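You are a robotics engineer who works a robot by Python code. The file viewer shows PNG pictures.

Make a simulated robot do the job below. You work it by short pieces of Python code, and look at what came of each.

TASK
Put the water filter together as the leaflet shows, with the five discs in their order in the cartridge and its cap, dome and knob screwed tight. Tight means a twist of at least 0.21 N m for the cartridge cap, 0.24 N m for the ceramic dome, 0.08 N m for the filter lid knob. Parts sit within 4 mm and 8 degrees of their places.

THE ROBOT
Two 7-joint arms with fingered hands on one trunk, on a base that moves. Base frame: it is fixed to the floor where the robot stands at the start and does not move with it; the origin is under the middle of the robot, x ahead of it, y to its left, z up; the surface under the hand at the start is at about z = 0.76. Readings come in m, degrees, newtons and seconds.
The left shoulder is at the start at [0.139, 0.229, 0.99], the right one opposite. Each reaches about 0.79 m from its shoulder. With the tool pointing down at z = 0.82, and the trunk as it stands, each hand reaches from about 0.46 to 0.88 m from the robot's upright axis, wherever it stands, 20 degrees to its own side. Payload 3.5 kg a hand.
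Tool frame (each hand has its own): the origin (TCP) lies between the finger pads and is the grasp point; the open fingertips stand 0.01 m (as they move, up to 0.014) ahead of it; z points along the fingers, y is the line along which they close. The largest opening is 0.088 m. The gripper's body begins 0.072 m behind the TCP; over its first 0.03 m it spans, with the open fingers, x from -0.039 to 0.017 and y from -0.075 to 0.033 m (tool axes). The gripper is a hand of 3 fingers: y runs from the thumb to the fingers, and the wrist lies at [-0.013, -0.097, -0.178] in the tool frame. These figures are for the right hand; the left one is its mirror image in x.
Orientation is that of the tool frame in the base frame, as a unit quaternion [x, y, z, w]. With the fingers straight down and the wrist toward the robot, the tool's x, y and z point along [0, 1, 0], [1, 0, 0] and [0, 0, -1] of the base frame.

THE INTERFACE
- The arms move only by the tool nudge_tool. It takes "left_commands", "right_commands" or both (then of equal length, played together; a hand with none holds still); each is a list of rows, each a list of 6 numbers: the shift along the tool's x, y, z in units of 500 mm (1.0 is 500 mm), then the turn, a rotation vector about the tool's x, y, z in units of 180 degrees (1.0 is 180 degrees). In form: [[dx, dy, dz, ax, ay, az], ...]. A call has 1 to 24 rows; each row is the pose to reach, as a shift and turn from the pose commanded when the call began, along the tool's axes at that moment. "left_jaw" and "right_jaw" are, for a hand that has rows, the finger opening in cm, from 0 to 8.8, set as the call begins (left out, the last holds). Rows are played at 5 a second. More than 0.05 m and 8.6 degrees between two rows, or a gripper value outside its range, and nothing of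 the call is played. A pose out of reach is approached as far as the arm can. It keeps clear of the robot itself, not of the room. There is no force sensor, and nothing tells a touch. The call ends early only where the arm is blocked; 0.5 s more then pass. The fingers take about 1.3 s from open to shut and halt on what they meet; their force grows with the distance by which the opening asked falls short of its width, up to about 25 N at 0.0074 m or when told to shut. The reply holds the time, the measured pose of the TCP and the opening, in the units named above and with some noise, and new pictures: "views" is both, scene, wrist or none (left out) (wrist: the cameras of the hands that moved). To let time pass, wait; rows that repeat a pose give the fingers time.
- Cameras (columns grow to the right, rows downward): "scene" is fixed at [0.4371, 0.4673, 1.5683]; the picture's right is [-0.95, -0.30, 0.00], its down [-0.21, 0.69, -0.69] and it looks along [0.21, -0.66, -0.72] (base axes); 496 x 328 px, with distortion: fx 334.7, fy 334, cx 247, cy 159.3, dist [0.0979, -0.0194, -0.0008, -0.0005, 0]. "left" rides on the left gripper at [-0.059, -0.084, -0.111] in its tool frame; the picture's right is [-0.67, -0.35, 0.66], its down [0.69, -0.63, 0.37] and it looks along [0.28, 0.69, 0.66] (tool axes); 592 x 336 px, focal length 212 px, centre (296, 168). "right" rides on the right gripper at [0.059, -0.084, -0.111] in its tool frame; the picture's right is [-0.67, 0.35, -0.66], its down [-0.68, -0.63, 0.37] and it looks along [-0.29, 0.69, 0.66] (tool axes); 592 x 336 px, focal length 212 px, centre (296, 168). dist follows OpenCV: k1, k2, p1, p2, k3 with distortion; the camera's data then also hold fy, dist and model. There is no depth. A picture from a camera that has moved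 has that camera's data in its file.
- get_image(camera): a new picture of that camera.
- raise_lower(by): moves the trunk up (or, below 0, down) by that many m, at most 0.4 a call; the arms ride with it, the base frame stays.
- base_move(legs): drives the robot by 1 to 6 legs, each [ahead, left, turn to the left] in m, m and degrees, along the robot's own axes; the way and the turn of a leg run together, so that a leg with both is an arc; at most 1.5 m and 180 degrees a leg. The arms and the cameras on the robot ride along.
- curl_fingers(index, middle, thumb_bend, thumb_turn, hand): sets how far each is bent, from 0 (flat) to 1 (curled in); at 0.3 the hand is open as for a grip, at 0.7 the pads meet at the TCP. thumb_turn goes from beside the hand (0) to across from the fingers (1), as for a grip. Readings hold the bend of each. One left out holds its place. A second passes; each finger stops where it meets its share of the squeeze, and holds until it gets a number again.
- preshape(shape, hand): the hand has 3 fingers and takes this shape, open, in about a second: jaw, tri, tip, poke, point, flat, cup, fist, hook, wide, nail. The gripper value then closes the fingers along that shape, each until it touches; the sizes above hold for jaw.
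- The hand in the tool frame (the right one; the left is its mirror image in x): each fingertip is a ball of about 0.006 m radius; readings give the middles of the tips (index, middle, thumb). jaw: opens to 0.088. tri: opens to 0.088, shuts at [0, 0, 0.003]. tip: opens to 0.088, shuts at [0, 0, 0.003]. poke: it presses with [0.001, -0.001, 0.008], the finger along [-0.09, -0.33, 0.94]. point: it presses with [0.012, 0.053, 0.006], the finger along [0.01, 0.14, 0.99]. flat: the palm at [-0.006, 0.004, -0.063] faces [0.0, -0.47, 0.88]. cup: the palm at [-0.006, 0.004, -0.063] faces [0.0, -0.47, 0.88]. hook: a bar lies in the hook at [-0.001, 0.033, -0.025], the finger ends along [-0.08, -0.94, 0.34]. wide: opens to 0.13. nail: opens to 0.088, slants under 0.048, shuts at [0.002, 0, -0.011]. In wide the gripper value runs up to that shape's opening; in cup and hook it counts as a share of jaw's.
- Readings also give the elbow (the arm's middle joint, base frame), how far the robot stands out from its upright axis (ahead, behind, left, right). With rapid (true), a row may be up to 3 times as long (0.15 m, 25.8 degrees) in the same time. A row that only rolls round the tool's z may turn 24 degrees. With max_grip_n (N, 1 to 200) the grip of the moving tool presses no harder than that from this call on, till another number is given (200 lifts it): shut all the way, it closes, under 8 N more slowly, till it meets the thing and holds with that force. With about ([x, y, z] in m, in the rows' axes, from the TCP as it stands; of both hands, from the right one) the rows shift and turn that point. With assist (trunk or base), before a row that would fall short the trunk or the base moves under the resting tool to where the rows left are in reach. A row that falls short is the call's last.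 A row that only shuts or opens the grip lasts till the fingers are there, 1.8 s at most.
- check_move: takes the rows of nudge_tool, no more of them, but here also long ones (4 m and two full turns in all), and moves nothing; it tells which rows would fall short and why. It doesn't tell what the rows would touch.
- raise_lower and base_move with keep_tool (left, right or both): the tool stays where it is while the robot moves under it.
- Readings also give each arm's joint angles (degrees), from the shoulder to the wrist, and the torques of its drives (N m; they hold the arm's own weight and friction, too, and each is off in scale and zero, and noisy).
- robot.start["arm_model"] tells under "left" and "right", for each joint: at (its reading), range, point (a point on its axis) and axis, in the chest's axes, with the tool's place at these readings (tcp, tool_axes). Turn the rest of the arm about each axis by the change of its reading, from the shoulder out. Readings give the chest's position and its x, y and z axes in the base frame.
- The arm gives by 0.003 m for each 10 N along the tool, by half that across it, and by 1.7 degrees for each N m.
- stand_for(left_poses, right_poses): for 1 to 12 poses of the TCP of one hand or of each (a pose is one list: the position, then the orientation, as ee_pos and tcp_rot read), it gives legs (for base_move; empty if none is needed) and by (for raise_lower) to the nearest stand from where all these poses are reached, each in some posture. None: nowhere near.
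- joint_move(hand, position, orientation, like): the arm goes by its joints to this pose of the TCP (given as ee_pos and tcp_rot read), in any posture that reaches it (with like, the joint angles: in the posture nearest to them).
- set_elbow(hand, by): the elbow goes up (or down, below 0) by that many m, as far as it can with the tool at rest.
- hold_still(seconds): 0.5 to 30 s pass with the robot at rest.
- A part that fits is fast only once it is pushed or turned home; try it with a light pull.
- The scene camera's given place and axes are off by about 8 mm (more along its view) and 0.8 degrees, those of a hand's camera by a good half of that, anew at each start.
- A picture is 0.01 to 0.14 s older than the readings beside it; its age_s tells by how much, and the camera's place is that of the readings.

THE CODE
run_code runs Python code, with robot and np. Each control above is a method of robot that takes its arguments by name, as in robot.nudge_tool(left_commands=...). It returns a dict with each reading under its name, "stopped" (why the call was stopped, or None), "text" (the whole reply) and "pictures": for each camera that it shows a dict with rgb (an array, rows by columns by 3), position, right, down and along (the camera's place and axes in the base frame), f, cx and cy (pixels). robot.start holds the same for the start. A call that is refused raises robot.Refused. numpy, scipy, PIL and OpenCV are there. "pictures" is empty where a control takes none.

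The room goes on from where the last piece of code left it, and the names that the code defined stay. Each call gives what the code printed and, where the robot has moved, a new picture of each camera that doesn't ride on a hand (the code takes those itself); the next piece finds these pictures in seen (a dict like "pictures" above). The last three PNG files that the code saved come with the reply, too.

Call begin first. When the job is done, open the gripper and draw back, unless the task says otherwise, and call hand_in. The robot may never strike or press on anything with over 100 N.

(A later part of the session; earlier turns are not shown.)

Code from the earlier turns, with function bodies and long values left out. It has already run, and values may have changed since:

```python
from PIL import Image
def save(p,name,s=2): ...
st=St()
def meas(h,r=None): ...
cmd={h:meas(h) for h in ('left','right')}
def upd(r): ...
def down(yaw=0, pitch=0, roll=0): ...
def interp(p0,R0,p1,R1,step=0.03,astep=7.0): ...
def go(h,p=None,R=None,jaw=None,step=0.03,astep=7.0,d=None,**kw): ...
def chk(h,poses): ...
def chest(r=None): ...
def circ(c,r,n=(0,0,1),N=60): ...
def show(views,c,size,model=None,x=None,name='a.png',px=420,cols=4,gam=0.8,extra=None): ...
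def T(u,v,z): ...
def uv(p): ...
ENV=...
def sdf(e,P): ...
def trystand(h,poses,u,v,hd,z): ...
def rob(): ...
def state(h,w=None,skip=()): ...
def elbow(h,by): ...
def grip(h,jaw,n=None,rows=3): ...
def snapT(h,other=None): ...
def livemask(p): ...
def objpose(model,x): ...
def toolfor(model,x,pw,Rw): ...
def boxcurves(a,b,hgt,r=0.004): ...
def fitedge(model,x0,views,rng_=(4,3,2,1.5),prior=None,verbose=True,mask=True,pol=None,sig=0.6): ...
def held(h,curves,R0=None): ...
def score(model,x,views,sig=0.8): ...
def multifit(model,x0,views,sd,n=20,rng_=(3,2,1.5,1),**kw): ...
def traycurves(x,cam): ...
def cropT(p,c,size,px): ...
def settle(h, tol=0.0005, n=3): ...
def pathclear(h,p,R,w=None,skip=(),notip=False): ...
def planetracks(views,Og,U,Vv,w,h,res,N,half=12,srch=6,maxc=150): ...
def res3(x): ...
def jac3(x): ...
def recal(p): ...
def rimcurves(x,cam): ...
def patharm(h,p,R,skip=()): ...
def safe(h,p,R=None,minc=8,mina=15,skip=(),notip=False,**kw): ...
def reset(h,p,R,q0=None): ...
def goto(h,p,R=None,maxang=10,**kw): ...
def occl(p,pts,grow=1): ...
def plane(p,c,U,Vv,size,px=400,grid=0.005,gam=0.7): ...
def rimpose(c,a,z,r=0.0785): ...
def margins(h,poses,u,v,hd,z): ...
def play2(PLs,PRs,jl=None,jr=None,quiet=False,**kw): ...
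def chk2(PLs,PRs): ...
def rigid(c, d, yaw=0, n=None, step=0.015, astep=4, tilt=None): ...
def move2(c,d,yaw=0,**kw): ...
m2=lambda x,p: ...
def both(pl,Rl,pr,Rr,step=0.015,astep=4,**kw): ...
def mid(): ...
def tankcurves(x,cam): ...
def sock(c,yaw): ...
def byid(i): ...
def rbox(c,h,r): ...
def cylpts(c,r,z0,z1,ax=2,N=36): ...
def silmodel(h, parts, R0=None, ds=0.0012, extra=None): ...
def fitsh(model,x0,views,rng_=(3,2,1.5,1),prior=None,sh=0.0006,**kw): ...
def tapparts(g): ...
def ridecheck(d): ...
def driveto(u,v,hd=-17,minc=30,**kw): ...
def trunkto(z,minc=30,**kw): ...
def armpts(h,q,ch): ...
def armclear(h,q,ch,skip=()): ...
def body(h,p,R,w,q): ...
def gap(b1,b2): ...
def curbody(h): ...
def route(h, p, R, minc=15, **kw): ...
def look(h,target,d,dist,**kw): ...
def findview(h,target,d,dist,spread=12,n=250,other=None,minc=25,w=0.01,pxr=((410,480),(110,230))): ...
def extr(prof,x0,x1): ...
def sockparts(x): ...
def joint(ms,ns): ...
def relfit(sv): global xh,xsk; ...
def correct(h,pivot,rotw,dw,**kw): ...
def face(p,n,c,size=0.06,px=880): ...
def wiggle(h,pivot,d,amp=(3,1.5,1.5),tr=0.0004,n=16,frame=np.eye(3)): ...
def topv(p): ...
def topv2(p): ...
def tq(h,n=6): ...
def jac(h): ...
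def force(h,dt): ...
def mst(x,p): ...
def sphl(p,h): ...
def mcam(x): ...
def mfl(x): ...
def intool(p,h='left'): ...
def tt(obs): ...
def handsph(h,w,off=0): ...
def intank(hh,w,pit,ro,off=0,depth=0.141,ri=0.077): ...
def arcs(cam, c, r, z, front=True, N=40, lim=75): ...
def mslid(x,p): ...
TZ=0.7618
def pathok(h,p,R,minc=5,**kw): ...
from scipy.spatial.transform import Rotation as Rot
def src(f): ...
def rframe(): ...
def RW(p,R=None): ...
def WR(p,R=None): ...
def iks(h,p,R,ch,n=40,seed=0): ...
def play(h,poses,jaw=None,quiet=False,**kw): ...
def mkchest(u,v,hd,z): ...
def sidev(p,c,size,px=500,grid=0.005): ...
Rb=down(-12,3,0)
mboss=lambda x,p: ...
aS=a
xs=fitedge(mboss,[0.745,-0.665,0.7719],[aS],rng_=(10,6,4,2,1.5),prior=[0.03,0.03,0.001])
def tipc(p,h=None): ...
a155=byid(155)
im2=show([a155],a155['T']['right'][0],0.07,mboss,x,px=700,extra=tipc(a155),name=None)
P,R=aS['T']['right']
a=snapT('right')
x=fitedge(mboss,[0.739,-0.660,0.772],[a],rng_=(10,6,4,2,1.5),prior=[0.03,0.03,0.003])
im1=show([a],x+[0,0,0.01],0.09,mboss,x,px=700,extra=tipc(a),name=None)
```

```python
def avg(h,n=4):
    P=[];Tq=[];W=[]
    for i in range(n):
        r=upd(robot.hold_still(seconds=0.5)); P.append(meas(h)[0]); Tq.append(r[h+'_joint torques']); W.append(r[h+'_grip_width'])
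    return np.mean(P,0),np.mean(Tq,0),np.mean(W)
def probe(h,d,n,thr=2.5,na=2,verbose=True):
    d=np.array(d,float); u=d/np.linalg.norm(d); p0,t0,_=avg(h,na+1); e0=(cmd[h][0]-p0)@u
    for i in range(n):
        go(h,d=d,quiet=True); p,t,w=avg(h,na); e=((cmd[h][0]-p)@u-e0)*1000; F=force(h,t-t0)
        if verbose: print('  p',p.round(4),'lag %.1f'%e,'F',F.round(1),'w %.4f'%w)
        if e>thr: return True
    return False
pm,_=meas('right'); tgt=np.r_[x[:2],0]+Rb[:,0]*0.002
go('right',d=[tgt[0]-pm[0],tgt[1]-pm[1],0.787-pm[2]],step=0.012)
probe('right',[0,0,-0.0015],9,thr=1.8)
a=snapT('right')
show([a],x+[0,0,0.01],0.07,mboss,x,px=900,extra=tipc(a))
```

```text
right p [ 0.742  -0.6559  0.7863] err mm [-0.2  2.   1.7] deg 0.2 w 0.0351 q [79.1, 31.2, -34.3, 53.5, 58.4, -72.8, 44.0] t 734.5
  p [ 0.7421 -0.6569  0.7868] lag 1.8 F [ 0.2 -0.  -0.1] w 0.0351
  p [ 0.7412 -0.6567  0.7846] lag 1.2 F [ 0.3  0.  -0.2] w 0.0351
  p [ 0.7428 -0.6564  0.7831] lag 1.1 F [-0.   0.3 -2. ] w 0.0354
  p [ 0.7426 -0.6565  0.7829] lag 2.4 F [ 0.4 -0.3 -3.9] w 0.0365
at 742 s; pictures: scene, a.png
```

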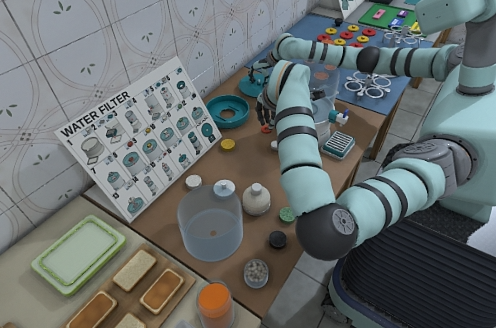

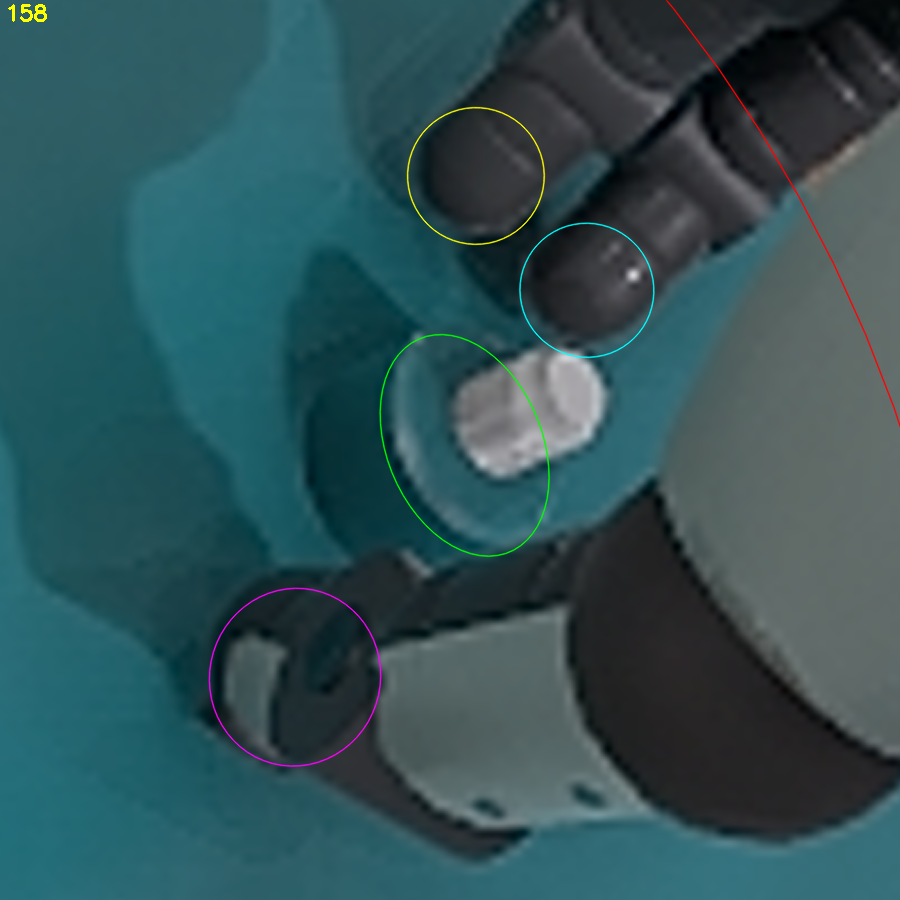

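```python
go('right',d=[0,0,0.0025])
grip('right',0,n=6,rows=6)
ims=[]
for i in range(2):
    r=upd(robot.hold_still(seconds=1.5)); print(r['right_grip_width'],r['right_fingertips'],r['right_bend'])
    a=snapT('right'); ims.append(show([a],x+[0,0,0.01],0.05,mboss,x,px=700,extra=tipc(a),name=None))
Image.fromarray(np.hstack(ims)).save('a.png')
```

```text
right p [ 0.7428 -0.6567  0.7836] err mm [0.6 1.2 2.5] deg 0.2 w 0.0358 q [79.1, 30.9, -34.3, 52.7, 58.2, -72.3, 43.5] t 743.0
right p [ 0.7427 -0.6569  0.7832] err mm [0.5 1.  2.1] deg 0.2 w 0.0121 q [79.0, 31.0, -34.3, 52.9, 58.0, -72.1, 43.6] t 745.4
   tips [[0.0047, 0.0094, 0.0031], [-0.0086, 0.0109, 0.0033], [-0.0005, -0.0141, 0.0025]] bend [0.67, 0.65, 0.63, 1.0]
0.0121 [[0.0047, 0.0094, 0.0031], [-0.0086, 0.0109, 0.0033], [-0.0005, -0.0141, 0.0025]] [0.68, 0.65, 0.63, 1.0]
0.0121 [[0.0047, 0.0094, 0.0031], [-0.0086, 0.0109, 0.0033], [-0.0005, -0.0141, 0.0025]] [0.68, 0.65, 0.63, 1.0]
at 749 s; pictures: scene, a.png
```

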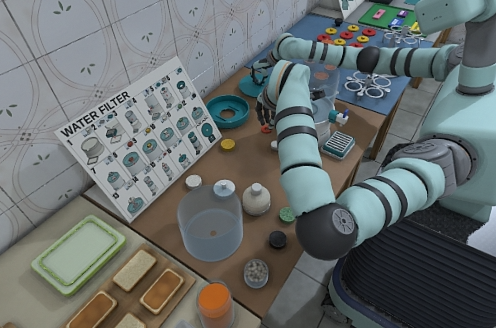

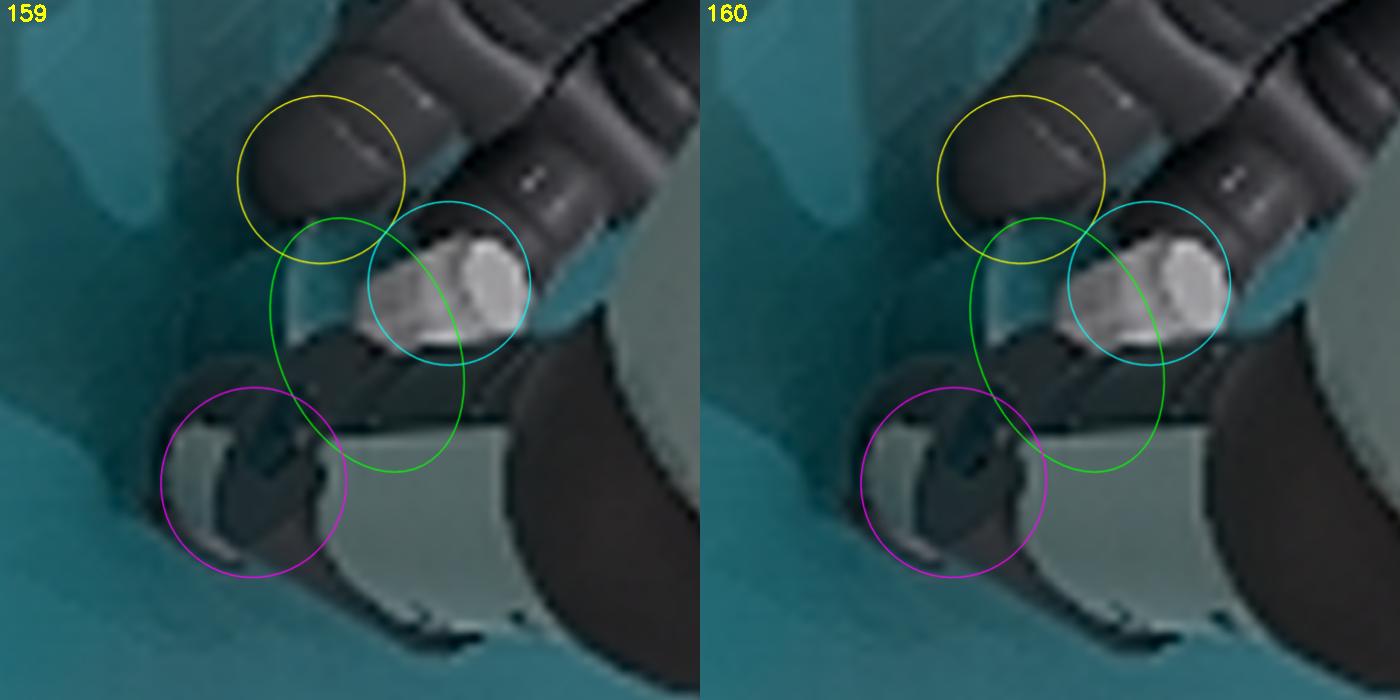

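```python
ims=[]
for i in range(3):
    go('right',d=[0,0,0.003],quiet=True)
    r=upd(robot.hold_still(seconds=1.0)); print(r['right_ee_pos'],r['right_grip_width'],r['right_fingertips'],r['right_bend'])
    a=snapT('right'); ims.append(show([a],x+[0,0,0.01],0.2,mboss,x,px=600,extra=tipc(a),name=None))
Image.fromarray(np.hstack(ims)).save('a.png')
```

```text
[0.7417, -0.6567, 0.7864] 0.0113 [[0.0047, 0.0094, 0.0031], [-0.0086, 0.0109, 0.0033], [0.0004, -0.0132, 0.0027]] [0.68, 0.65, 0.64, 1.0]
[0.7434, -0.6579, 0.7898] 0.0088 [[0.0043, 0.0081, 0.0035], [-0.01, 0.0113, 0.0042], [-0.0002, -0.0131, 0.0029]] [0.68, 0.65, 0.65, 1.0]
[0.7427, -0.6584, 0.7921] 0.0119 [[0.0048, 0.0073, 0.0035], [-0.0089, 0.0118, 0.0026], [0.0005, -0.0139, 0.0018]] [0.69, 0.65, 0.63, 1.0]
at 755 s; pictures: scene, a.png
```

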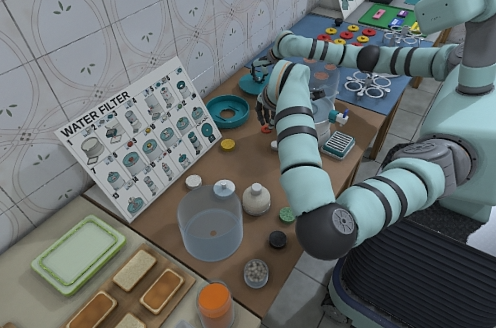

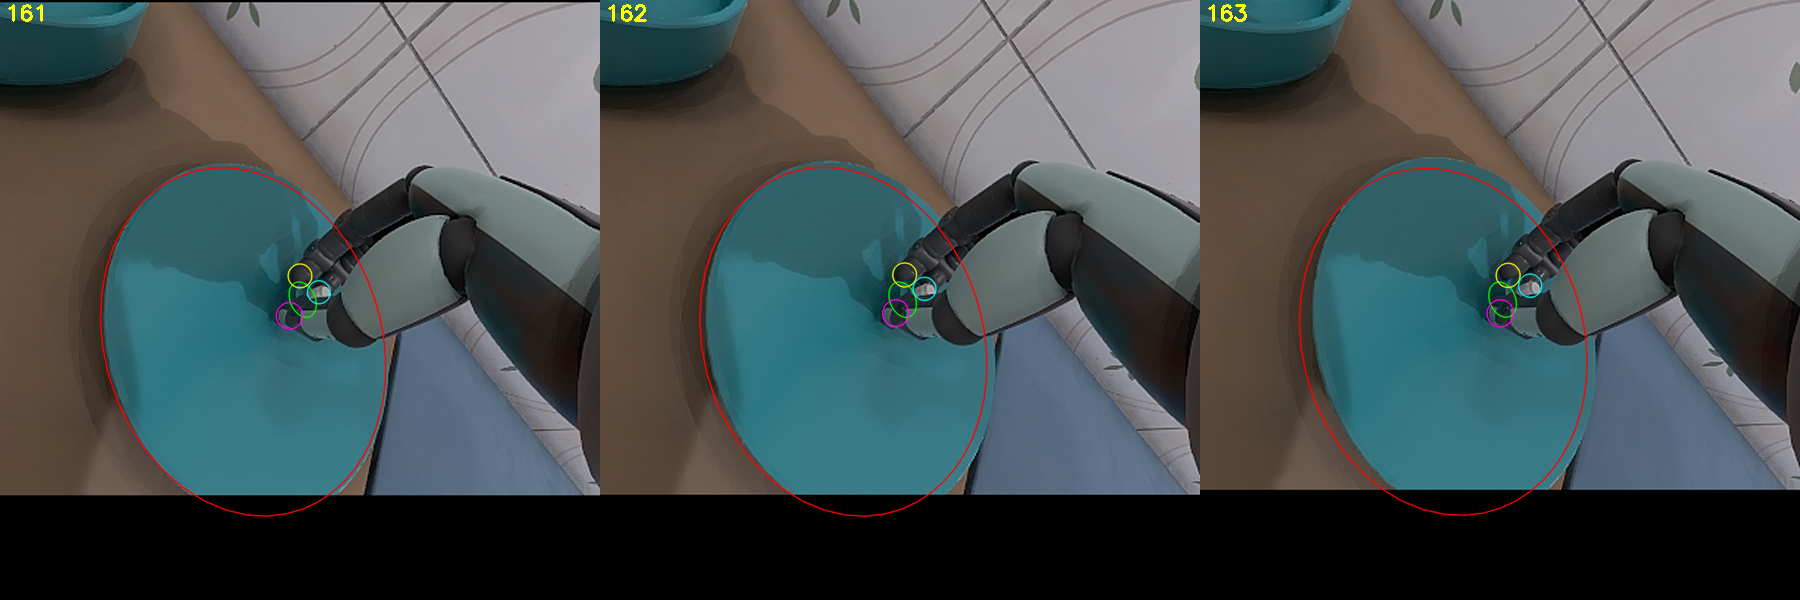

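```python
go('right',d=[0,0,-0.009],step=0.005)
grip('right',2.8,n=200)
a=snapT('right')
x=fitedge(mboss,[0.741,-0.659,0.771],[a],rng_=(6,4,2,1.5),prior=[0.03,0.03,0.003])
P,R=meas('right'); o=R.T@(x-P); print('boss in tool',o)
go('right',d=R@np.array([o[0]+0.0012,o[1]+0.001,0])*[1,1,0])
grip('right',0.85,rows=6)
for i in range(3):
    go('right',d=[0,0,0.004],quiet=True)
    r=upd(robot.hold_still(seconds=1.5)); print(r['right_ee_pos'],r['right_grip_width'],r['right_fingertips'],r['right_bend'])
for i in range(3):
    r=upd(robot.hold_still(seconds=2)); print(r['right_ee_pos'],r['right_grip_width'],r['right_fingertips'],r['right_bend'])
a=snapT('right'); show([a],x+[0,0,0.01],0.2,mboss,x,px=800,extra=tipc(a))
```

```text
right p [ 0.7422 -0.6575  0.7831] err mm [-0.   0.4  2. ] deg 0.2 w 0.012 q [78.7, 31.0, -34.1, 53.3, 57.9, -72.5, 43.8] t 756.1
right p [ 0.7423 -0.6572  0.7836] err mm [0.1 0.7 2.5] deg 0.2 w 0.0269 q [78.8, 31.0, -34.1, 53.3, 58.0, -72.5, 43.8] t 757.7
   tips [[0.005, 0.0192, 0.0039], [-0.0084, 0.0205, 0.003], [0.0, -0.0198, 0.0019]] bend [0.57, 0.57, 0.57, 1.0]
fit [ 0.7404 -0.661   0.7719] [(65, 0.15)]
boss in tool [-0.004  -0.0017  0.0117]
right p [ 0.741  -0.6584  0.7836] err mm [0.  2.2 2.5] deg 0.2 w 0.0269 q [78.6, 31.2, -34.0, 53.3, 58.1, -72.3, 43.4] t 758.7
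right p [ 0.741  -0.6586  0.7835] err mm [0.  2.  2.4] deg 0.2 w 0.0114 q [78.6, 31.3, -34.0, 53.3, 58.1, -72.3, 43.4] t 760.7
   tips [[0.0058, 0.0087, 0.0033], [-0.009, 0.01, 0.0034], [0.001, -0.0134, 0.0017]] bend [0.67, 0.66, 0.64, 1.0]
[0.7403, -0.6604, 0.7864] 0.0112 [[0.0043, 0.0088, 0.0041], [-0.009, 0.01, 0.0034], [0.0006, -0.0124, 0.0019]] [0.67, 0.65, 0.63, 1.0]
[0.7418, -0.6596, 0.7922] 0.0105 [[0.0049, 0.0094, 0.0042], [-0.009, 0.01, 0.0034], [0.0012, -0.0127, 0.0023]] [0.66, 0.65, 0.64, 1.0]
[0.7413, -0.6599, 0.7951] 0.0108 [[0.0045, 0.0085, 0.0033], [-0.009, 0.01, 0.0034], [0.0004, -0.013, 0.0023]] [0.67, 0.65, 0.63, 1.0]
[0.7413, -0.6599, 0.7951] 0.0108 [[0.0045, 0.0085, 0.0033], [-0.009, 0.01, 0.0034], [0.0004, -0.013, 0.0023]] [0.67, 0.65, 0.63, 1.0]
[0.7413, -0.6599, 0.7951] 0.0107 [[0.0056, 0.0101, 0.0039], [-0.009, 0.01, 0.0034], [0.0004, -0.0119, 0.0023]] [0.67, 0.65, 0.64, 1.0]
[0.7413, -0.6599, 0.7951] 0.0102 [[0.0056, 0.0101, 0.0039], [-0.009, 0.01, 0.0034], [0.0004, -0.0119, 0.0023]] [0.66, 0.65, 0.64, 1.0]
at 774 s; pictures: scene, a.png
```

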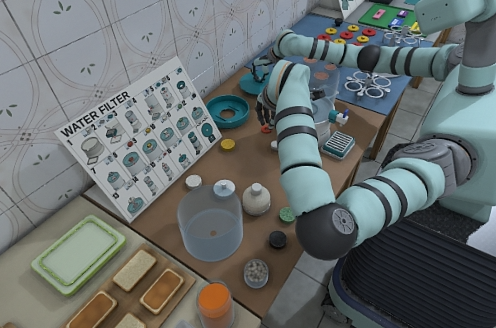

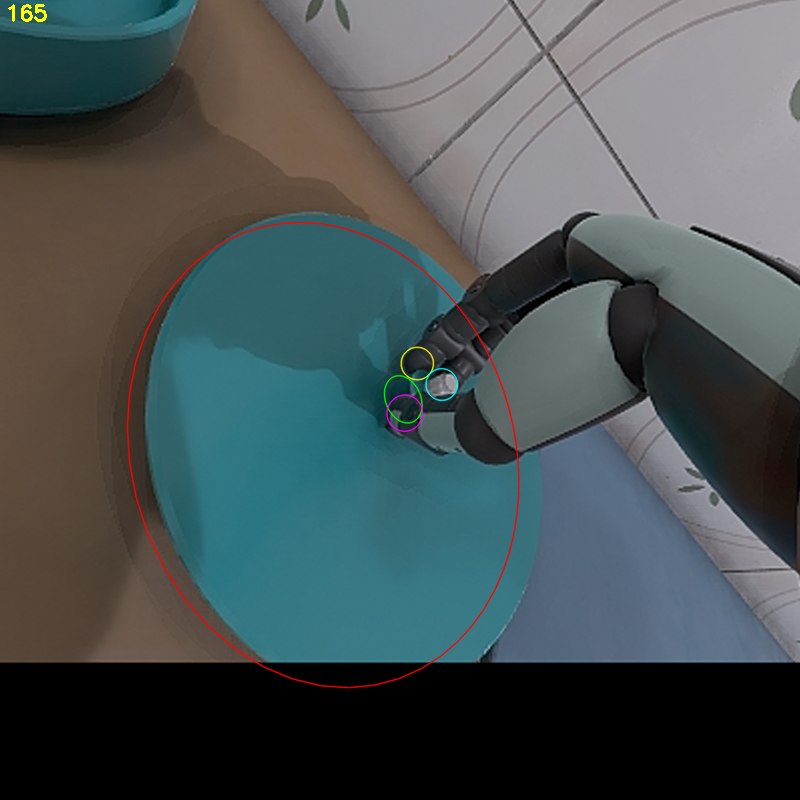

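```python
def mlid3(x,p):
    n=Rot.from_rotvec([x[3]*10,x[4]*10,0]).apply([0,0,1]); return [circ(x[:3],0.083,n),circ(x[:3]+n*0.0235,0.0042,n,N=30)]
xx=np.r_[x+[0,0,0.011],0,0]; ims=[]
for i in range(3):
    a=snapT('right'); xx=fitedge(mlid3,xx,[a],prior=[0.01]*5,verbose=False); P,R=a['T']['right']
    print('lid in tool',(R.T@(xx[:3]-P)*1000).round(1),'tilt',np.degrees(xx[3:]*10).round(1),st.r['right_grip_width'],st.r['right_fingertips'])
    ims.append(show([a],P,0.05,mlid3,xx,px=600,extra=tipc(a),name=None))
    if i<2: upd(robot.hold_still(seconds=10))
Image.fromarray(np.hstack(ims)).save('a.png')
```

```text
lid in tool [-2.9 -1.  11.8] tilt [1.2 0. ] 0.0114 [[0.0049, 0.0086, 0.0023], [-0.009, 0.01, 0.0034], [0.0004, -0.0119, 0.0023]]
lid in tool [-3.5 -1.  12. ] tilt [2.8 0.1] 0.0113 [[0.0046, 0.0087, 0.003], [-0.009, 0.01, 0.0034], [0.0008, -0.0126, 0.0032]]
lid in tool [-4.4 -0.9 12. ] tilt [ 0.9 -0.4] 0.0108 [[0.0046, 0.0087, 0.003], [-0.0085, 0.012, 0.0022], [0.0008, -0.0126, 0.0032]]
at 795 s; pictures: scene, a.png
```

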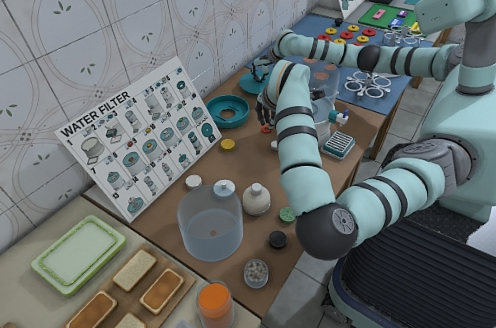

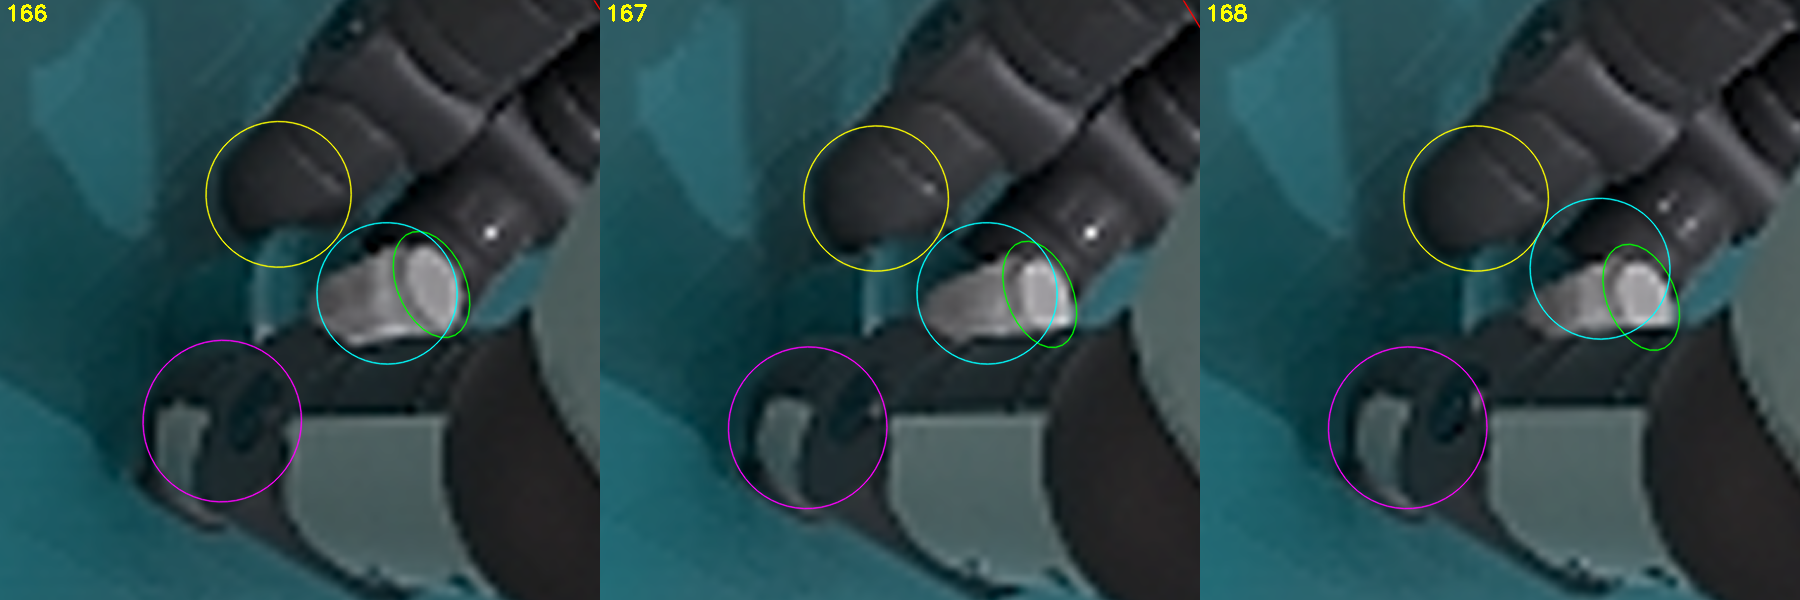

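```python
go('right',d=[0,0,-0.012],step=0.005)
grip('right',3.0)
go('right',d=[0,0,0.05])
for sh in ('tri','tip','nail'):
    r=upd(robot.preshape(shape=sh,hand='right')); print(sh,r['right_grip_width'],r['right_fingertips'],r['right_bend'])
    for w in (5.0,1.4):
        play('right',[cmd['right']]*4,w,quiet=True); 
        A=[upd(robot.hold_still(seconds=0.5))['right_fingertips'] for i in range(2)]
        print('   ',st.r['right_grip_width'],np.mean(A,0).round(4).tolist(),st.r['right_bend'])
    if sh=='tri': t1=snapT('right')
    if sh=='tip': t2=snapT('right')
t3=snapT('right')
show([t1,t2,t3],cmd['right'][0]+[0,0,0.01],0.06,px=600)
```

```text
right p [ 0.7408 -0.6594  0.7838] err mm [-0.2  1.2  2.7] deg 0.2 w 0.0108 q [78.6, 31.2, -33.8, 53.3, 58.0, -72.4, 43.3] t 796.0
right p [ 0.7408 -0.6593  0.7843] err mm [-0.2  1.3  3.2] deg 0.2 w 0.0297 q [78.7, 31.2, -33.8, 53.3, 58.1, -72.4, 43.3] t 797.8
   tips [[0.005, 0.0203, 0.0027], [-0.0089, 0.0214, 0.0029], [0.0004, -0.0208, 0.0019]] bend [0.57, 0.57, 0.56, 1.0]
right p [ 0.741  -0.6596  0.8322] err mm [0.  1.  1.1] deg 0.2 w 0.0298 q [81.9, 32.7, -31.7, 55.9, 61.6, -79.9, 45.5] t 798.7
tri 0.0873 [[0.0067, 0.049, 0.0029], [-0.007, 0.0486, 0.0035], [0.0006, -0.0506, 0.0007]] [0.3, 0.31, 0.33, 0.98]
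    0.0482 [[0.0072, 0.0307, 0.0035], [-0.0063, 0.0308, 0.0027], [0.0001, -0.0322, 0.0015]] [0.48, 0.47, 0.5, 1.0]
    0.0137 [[0.0072, 0.0132, 0.0028], [-0.007, 0.0134, 0.0023], [0.0001, -0.0143, 0.0035]] [0.63, 0.64, 0.64, 1.0]
tip 0.0809 [[0.0011, 0.0486, 0.0028], [-0.0088, -0.0025, -0.037], [0.0001, -0.048, 0.001]] [0.32, 0.91, 0.35, 0.99]
    0.0498 [[-0.0002, 0.0305, 0.0035], [-0.008, -0.0035, -0.0403], [-0.0001, -0.0312, 0.0028]] [0.47, 0.93, 0.48, 1.0]
    0.0135 [[0.0003, 0.0136, 0.0037], [-0.0075, -0.0036, -0.0389], [0.0004, -0.014, 0.0028]] [0.63, 0.93, 0.64, 1.0]
nail 0.0845 [[0.0003, 0.0462, 0.003], [-0.0075, -0.0036, -0.0389], [0.0004, -0.0487, 0.0013]] [0.32, 0.93, 0.31, 0.97]
    0.05 [[-0.0001, 0.0307, -0.0089], [-0.0068, -0.0024, -0.0399], [0.0007, -0.0325, -0.0101]] [0.53, 0.93, 0.38, 1.0]
    0.0123 [[0.0016, 0.0123, -0.0104], [-0.0068, -0.0024, -0.0399], [0.002, -0.014, -0.0107]] [0.72, 0.93, 0.5, 1.0]
at 821 s; pictures: scene, a.png
```

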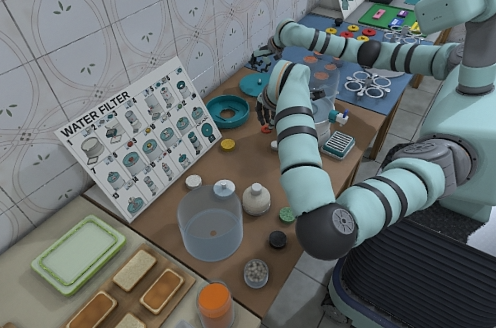

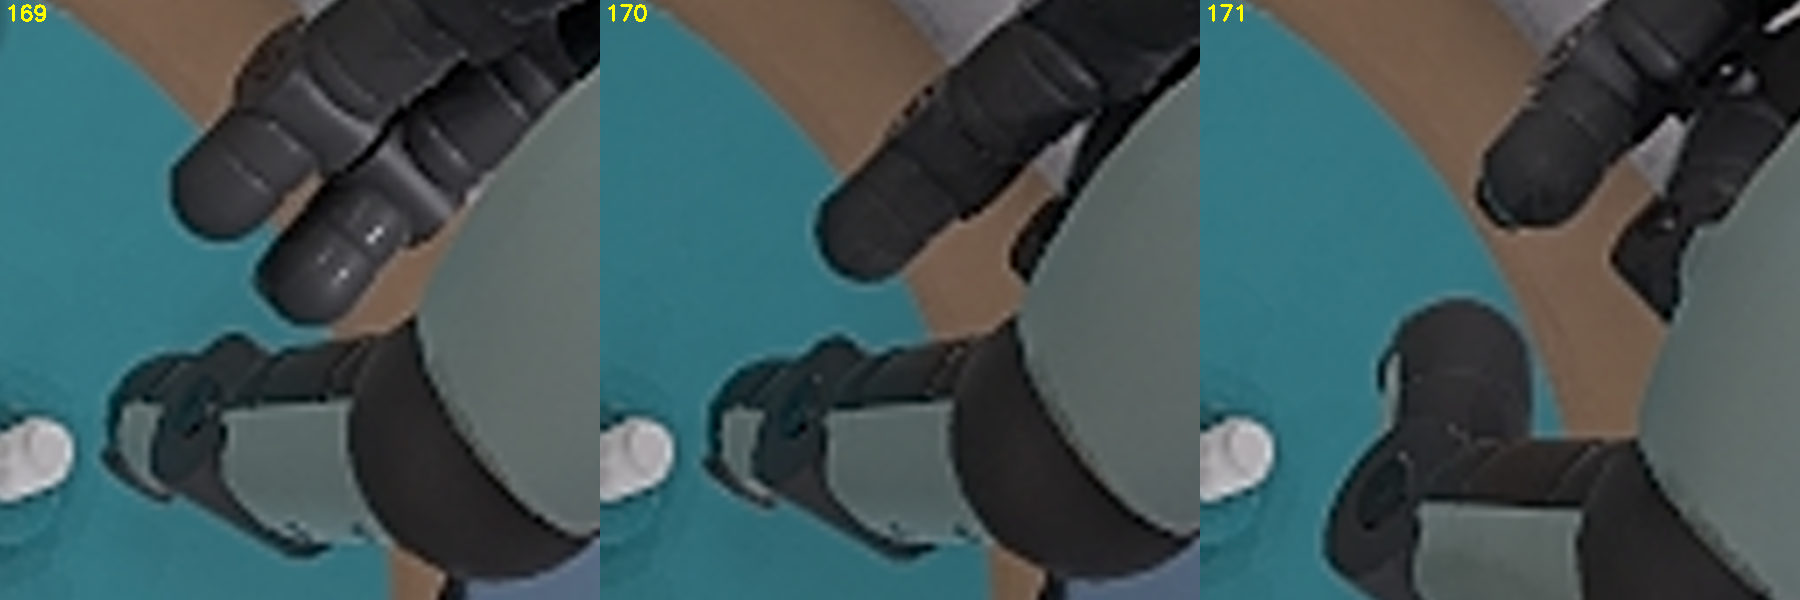

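```python
r=upd(robot.preshape(shape='tri',hand='right'))
grip('right',3.0)
Rb=down(-12,0,0); go('right',R=Rb,d=[0,0,-0.02])
a=snapT('right'); x=fitedge(mboss,[0.740,-0.661,0.771],[a],rng_=(6,4,2,1.5),prior=[0.03,0.03,0.003])
P,R=meas('right'); o=R.T@(x-P); print('boss in tool',o)
go('right',d=R@np.array([o[0],o[1]+0.001,o[2]-0.0120]),step=0.012)
a=snapT('right'); x=fitedge(mboss,x,[a],prior=[0.03,0.03,0.003]); P,R=meas('right'); o=R.T@(x-P); print('boss in tool',o)
go('right',d=R@np.array([o[0],o[1]+0.001,o[2]-0.0112]),step=0.012)
grip('right',0.8,rows=6)
go('right',d=[0,0,0.012],step=0.004)
xx=np.r_[x+[0,0,0.012],0,0]; ims=[]
for i in range(3):
    a=snapT('right'); xx=fitedge(mlid3,xx,[a],prior=[0.01]*5,verbose=False); P,R=a['T']['right']
    print('lid in tool',(R.T@(xx[:3]-P)*1000).round(1),'tilt',np.degrees(xx[3:]*10).round(1),st.r['right_grip_width'],st.r['right_fingertips'])
    ims.append(show([a],P,0.05,mlid3,xx,px=600,extra=tipc(a),name=None))
    if i<2: upd(robot.hold_still(seconds=8))
Image.fromarray(np.hstack(ims)).save('a.png')
```

```text
right p [ 0.7411 -0.6596  0.8322] err mm [0.1 1.  1.1] deg 0.2 w 0.0304 q [81.9, 32.7, -31.7, 56.0, 61.6, -79.9, 45.5] t 823.6
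   tips [[0.0071, 0.0207, 0.003], [-0.0073, 0.0208, 0.0034], [-0.0005, -0.0215, 0.002]] bend [0.56, 0.56, 0.56, 1.0]
right p [ 0.7404 -0.6589  0.8129] err mm [-0.6  1.7  1.8] deg 0.3 w 0.0303 q [82.5, 30.9, -31.9, 51.0, 62.5, -79.2, 43.0] t 824.4
fit [ 0.7414 -0.6642  0.7716] [(75, 0.23)]
boss in tool [-0.005   0.0014  0.041 ]
right p [ 0.7432 -0.6649  0.7849] err mm [0.8 1.  2.9] deg 0.4 w 0.0303 q [81.3, 29.7, -32.4, 47.0, 60.6, -73.8, 39.6] t 825.8
fit [ 0.7395 -0.6634  0.7696] [(76, 0.14)]
boss in tool [ 0.0007 -0.004   0.0156]
right p [ 0.7395 -0.6635  0.7824] err mm [-0.1  1.2  4.7] deg 0.4 w 0.0305 q [80.4, 29.9, -32.6, 48.3, 60.1, -73.7, 40.3] t 826.9
right p [ 0.7403 -0.6633  0.7805] err mm [0.7 1.4 2.8] deg 0.4 w 0.0136 q [80.4, 29.9, -32.6, 48.3, 60.2, -73.7, 40.2] t 828.6
   tips [[0.007, 0.01, 0.0019], [-0.0084, 0.012, 0.0019], [0.0016, -0.01, 0.0011]] bend [0.67, 0.65, 0.64, 1.0]
right p [ 0.7398 -0.6643  0.7919] err mm [0.2 0.4 2.2] deg 0.4 w 0.0151 q [80.9, 30.5, -32.0, 49.6, 61.0, -75.9, 41.2] t 829.7
lid in tool [-0.2 -0.9  9.6] tilt [ 0.4 -1.4] 0.0138 [[0.007, 0.01, 0.0019], [-0.0068, 0.0137, 0.002], [0.0, -0.0098, 0.0013]]
lid in tool [-1.1  1.7  9.4] tilt [-0.   0.2] 0.0133 [[0.0075, 0.0103, 0.003], [-0.0068, 0.0123, 0.0017], [0.0002, -0.0109, 0.0023]]
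lid in tool [-1.5  1.7  9.5] tilt [-0.7  1.4] 0.0137 [[0.0075, 0.0103, 0.003], [-0.0081, 0.0136, 0.0018], [0.0016, -0.0111, 0.0013]]
at 847 s; pictures: scene, a.png
```

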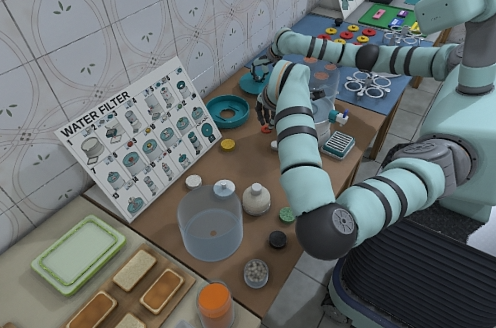

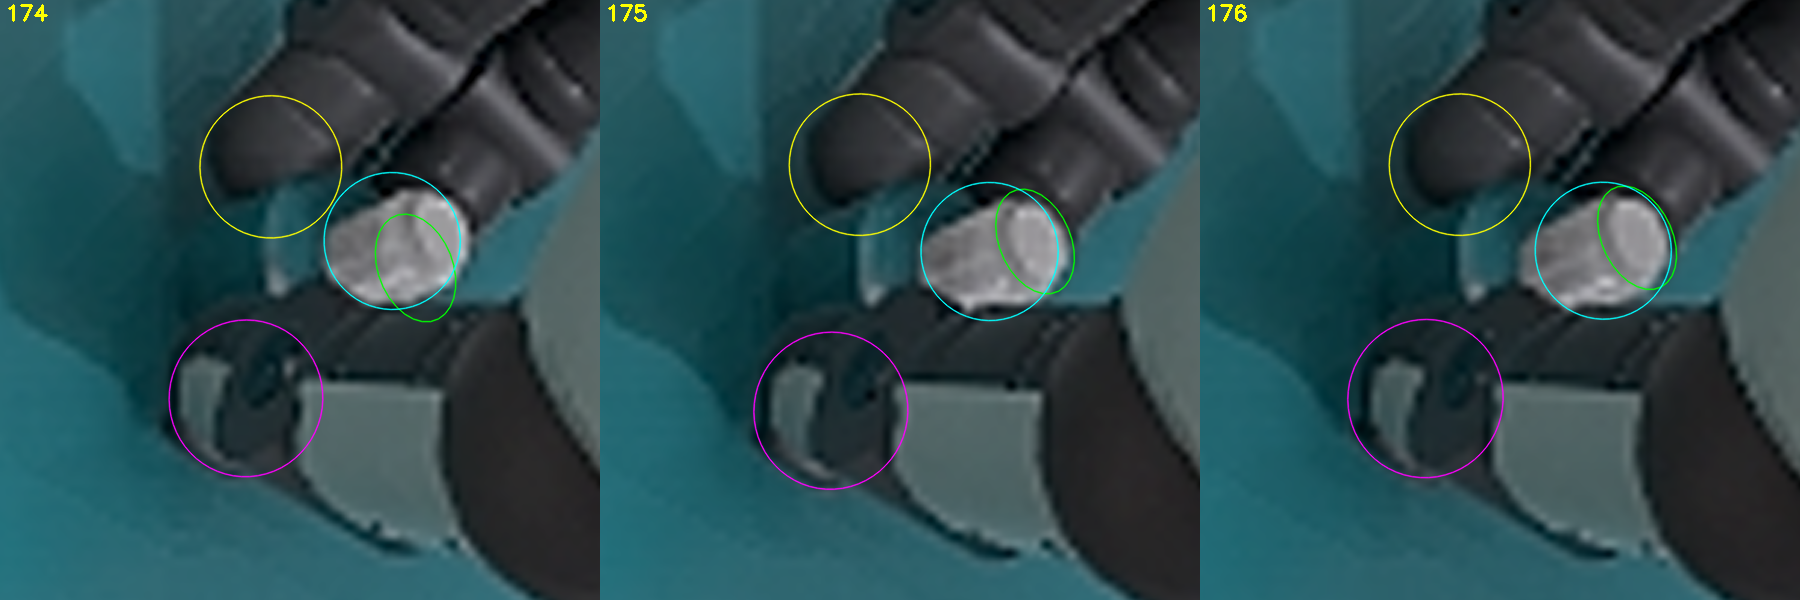

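```python
p0=cmd['right'][0]; u0,v0,_=uv(p0)
W=[(T(u0-0.02,v0-0.01,0.86),Rb),(T(0.84,-0.465,0.90),Rb),(T(0.76,-0.47,0.90),Rb)]
t=chk('right',W); print(t[:100])
assert t.startswith('every row')
P=[];pp=cmd['right']
for w_ in W: P+=interp(pp[0],pp[1],w_[0],w_[1],0.022,5); pp=w_
play('right',P)
if st.r['right_grip_width']>0.011:
    r=upd(robot.base_move(legs=[[-0.30,0,0]])); print(r['stopped'],r['right_grip_width'],r['right_fingertips'])
    for h in cmd: cmd[h]=meas(h)
    print(uv(cmd['right'][0]))
    if st.r['right_grip_width']>0.011:
        R_=cmd['right'][1]
        P=interp(cmd['right'][0],R_,T(0.46,-0.42,0.84),R_,0.022,5)+interp(T(0.46,-0.42,0.84),R_,T(0.458,-0.42,0.783),R_,0.012,5)
        play('right',P)
a=snapT('right'); save(a,'r.png',2); print(st.r['right_fingertips'])
```

```text
every row is in reach
right fingertips at the last pose, as now bent (base frame): [[0.6, -0.666, 0.
right p [ 0.5887 -0.6719  0.902 ] err mm [-0.7 -0.2  2. ] deg 0.4 w 0.0137 q [68.5, 55.8, -24.7, 101.7, 86.8, -108.6, 72.3] t 850.1
None 0.0137 [[0.0075, 0.0103, 0.003], [-0.0081, 0.0136, 0.0018], [0.0006, -0.011, 0.0005]]
[ 0.462  -0.4687  0.9011]
right p [ 0.3168 -0.5353  0.7836] err mm [1.6 0.3 0.6] deg 0.1 w 0.0137 q [59.6, 46.5, -32.5, 101.5, 66.8, -96.9, 72.5] t 854.7
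[[0.0075, 0.0103, 0.003], [-0.0081, 0.0136, 0.0018], [0.0006, -0.011, 0.0005]]
at 855 s; pictures: scene, r.png
```

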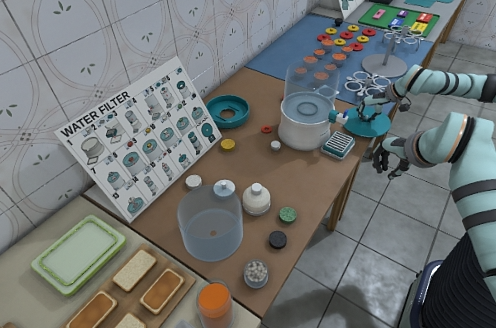

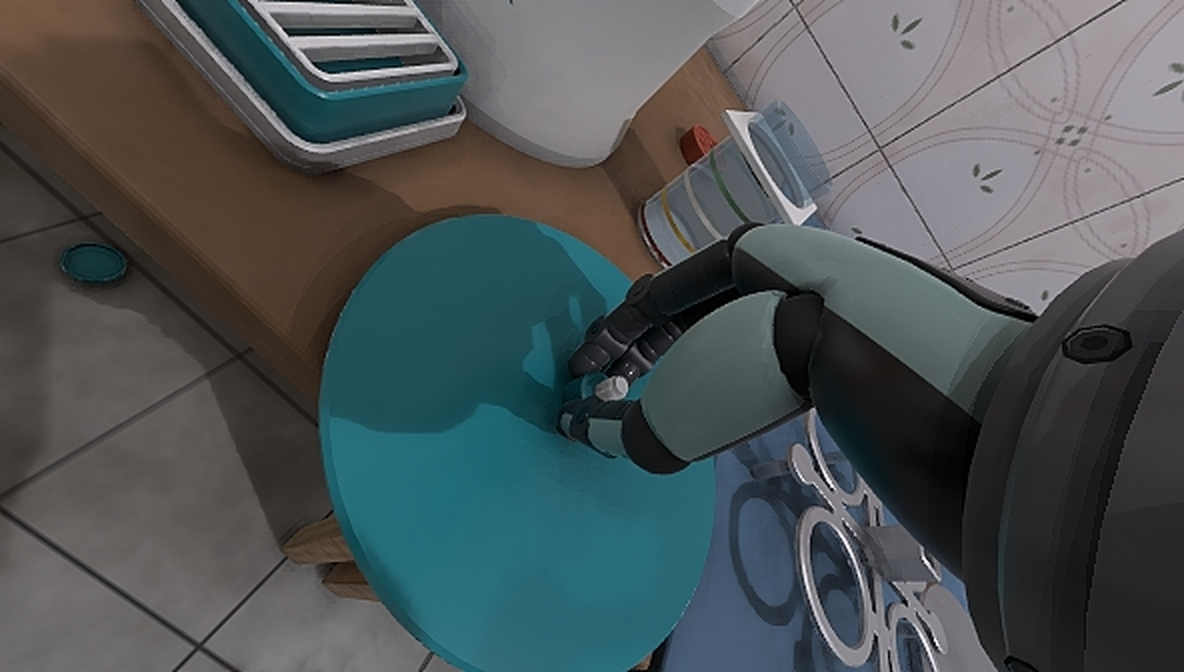

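```python
go('right',d=[0,0,-0.0045],step=0.003)
grip('right',3.5)
go('right',d=[0,0,0.07],step=0.02)
a=snapT('right'); x=fitedge(mboss,np.r_[T(0.459,-0.42,0)[:2],0.771],[a],rng_=(6,4,2,1.5),prior=[0.03,0.03,0.003]); print(uv(x))
XBL=x.copy()
edge=[np.array([T(0.41,v_,TZ) for v_ in np.linspace(-0.6,-0.2,20)]),np.array([T(0.41,v_,TZ-0.03) for v_ in np.linspace(-0.6,-0.2,20)])]
show([a],x,0.25,mboss,x,px=900,extra=edge)
b=snapT('left'); save(b,'l.png',2)
```

```text
right p [ 0.3165 -0.5362  0.7807] err mm [ 1.3 -0.6  2.2] deg 0.0 w 0.0137 q [59.2, 46.4, -32.5, 101.4, 66.2, -96.2, 72.2] t 855.8
right p [ 0.3162 -0.5361  0.7812] err mm [ 1.  -0.5  2.7] deg 0.1 w 0.0312 q [59.2, 46.4, -32.5, 101.3, 66.2, -96.2, 72.1] t 857.9
   tips [[0.0064, 0.022, 0.0037], [-0.0072, 0.022, 0.0034], [-0.0005, -0.022, 0.0019]] bend [0.56, 0.55, 0.55, 1.0]
right p [ 0.3174 -0.5363  0.8501] err mm [ 2.2 -0.7  1.6] deg 0.3 w 0.0367 q [66.5, 49.3, -30.5, 103.2, 77.4, -106.0, 76.8] t 859.4
fit [ 0.3165 -0.5342  0.7734] [(94, 0.59)]
[ 0.4589 -0.4183  0.7734]
at 860 s; pictures: scene, a.png, l.png
```

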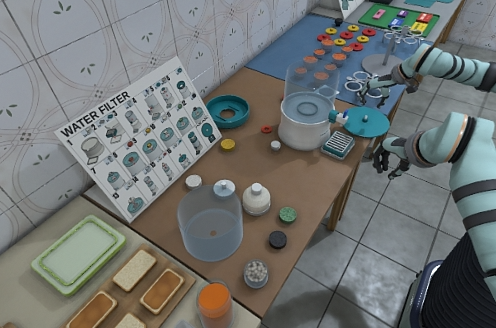

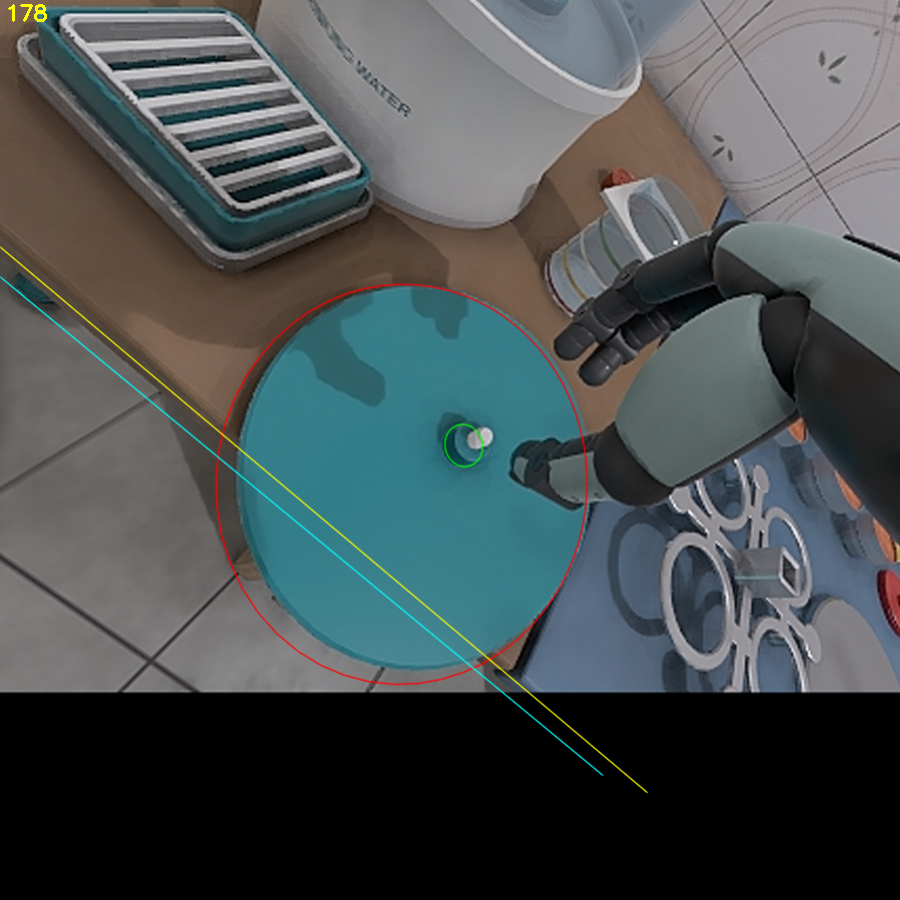

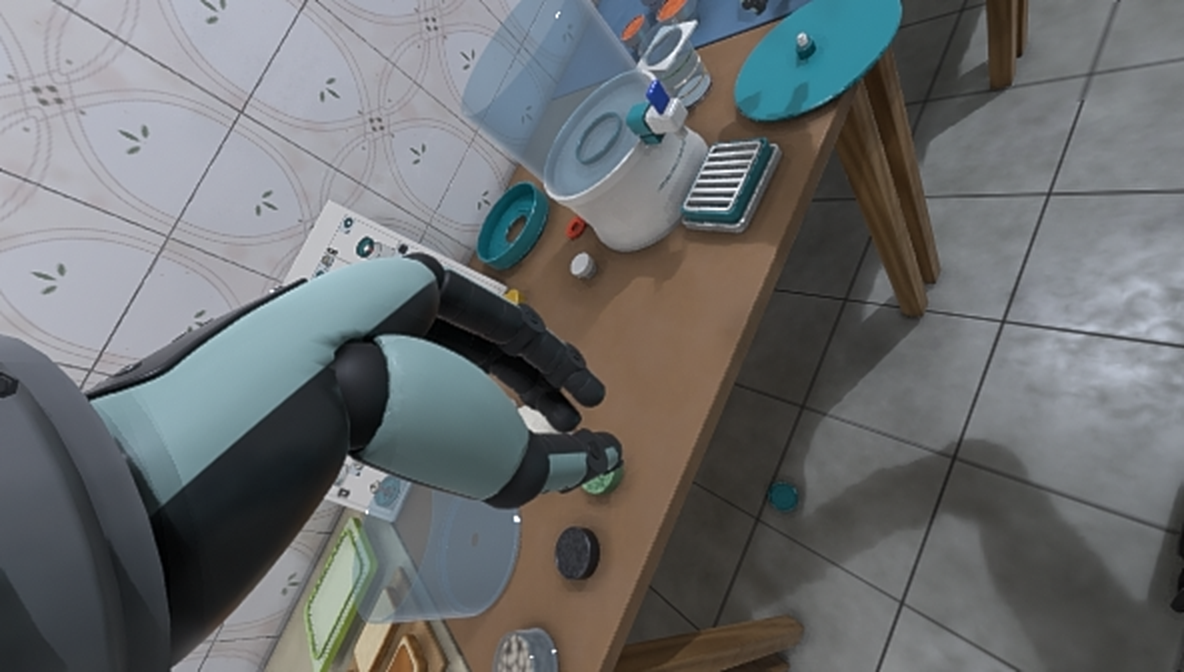

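```python
x=fitedge(mboss,np.r_[T(0.462,-0.42,0)[:2],0.770],[a,b],rng_=(12,8,5,3,2,1.5),prior=[0.03,0.03,0.01]); print(uv(x)); XBL=x.copy()
ENV['biglid']=('cyl',XBL[:2].copy(),0.083,TZ,0.772)
for nm,R_ in (('ydown',down(163,-90,0)),('yup',down(-17,90,0))):
    print(nm)
    for s_ in iks('right',T(0.398,-0.42,0.768),R_,chest())[:8]: print('  ',s_)
show([a,b],x,0.22,mboss,x,px=700,extra=edge)
```

```text
fit [ 0.3211 -0.5382  0.7711] [(110, 0.23), (98, 0.23)]
[ 0.4644 -0.4208  0.7711]
ydown
   (21, [24, 18, -18, 123, 20, -92, -122], [-0.155, -0.528, 0.736])
   (21, [20, 1, -8, 123, 15, -88, -142], [-0.158, -0.443, 0.722])
   (21, [20, -2, -6, 123, 143, 87, -16], [-0.157, -0.428, 0.722])
   (20, [32, 35, -31, 124, 26, -94, -101], [-0.135, -0.609, 0.78])
   (19, [104, 57, -119, 125, 35, -85, -29], [0.026, -0.656, 1.058])
   (19, [100, 58, -115, 125, 35, -85, -32], [0.018, -0.664, 1.046])
   (19, [51, 55, -57, 125, 33, -93, -72], [-0.084, -0.681, 0.879])
   (16, [28, 28, -25, 124, 148, 93, 14], [-0.146, -0.575, 0.757])
yup
   (52, [23, 29, -36, 91, 42, 71, -65], [-0.176, -0.571, 0.751])
   (50, [50, 46, -79, 92, 56, 114, -90], [-0.079, -0.647, 0.836])
   (47, [20, 24, -30, 91, 37, 66, -60], [-0.185, -0.55, 0.741])
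   (46, [52, 47, -83, 92, 57, 118, -92], [-0.07, -0.649, 0.843])
   (46, [52, 47, -83, 92, 57, 118, -92], [-0.071, -0.649, 0.843])
   (43, [18, 20, -25, 91, 31, 60, -54], [-0.192, -0.527, 0.733])
   (37, [58, 47, -92, 92, 56, 127, -97], [-0.048, -0.649, 0.86])
   (18, [24, 31, -39, 91, -95, -74, 154], [-0.171, -0.579, 0.756])
at 860 s; pictures: a.png
```

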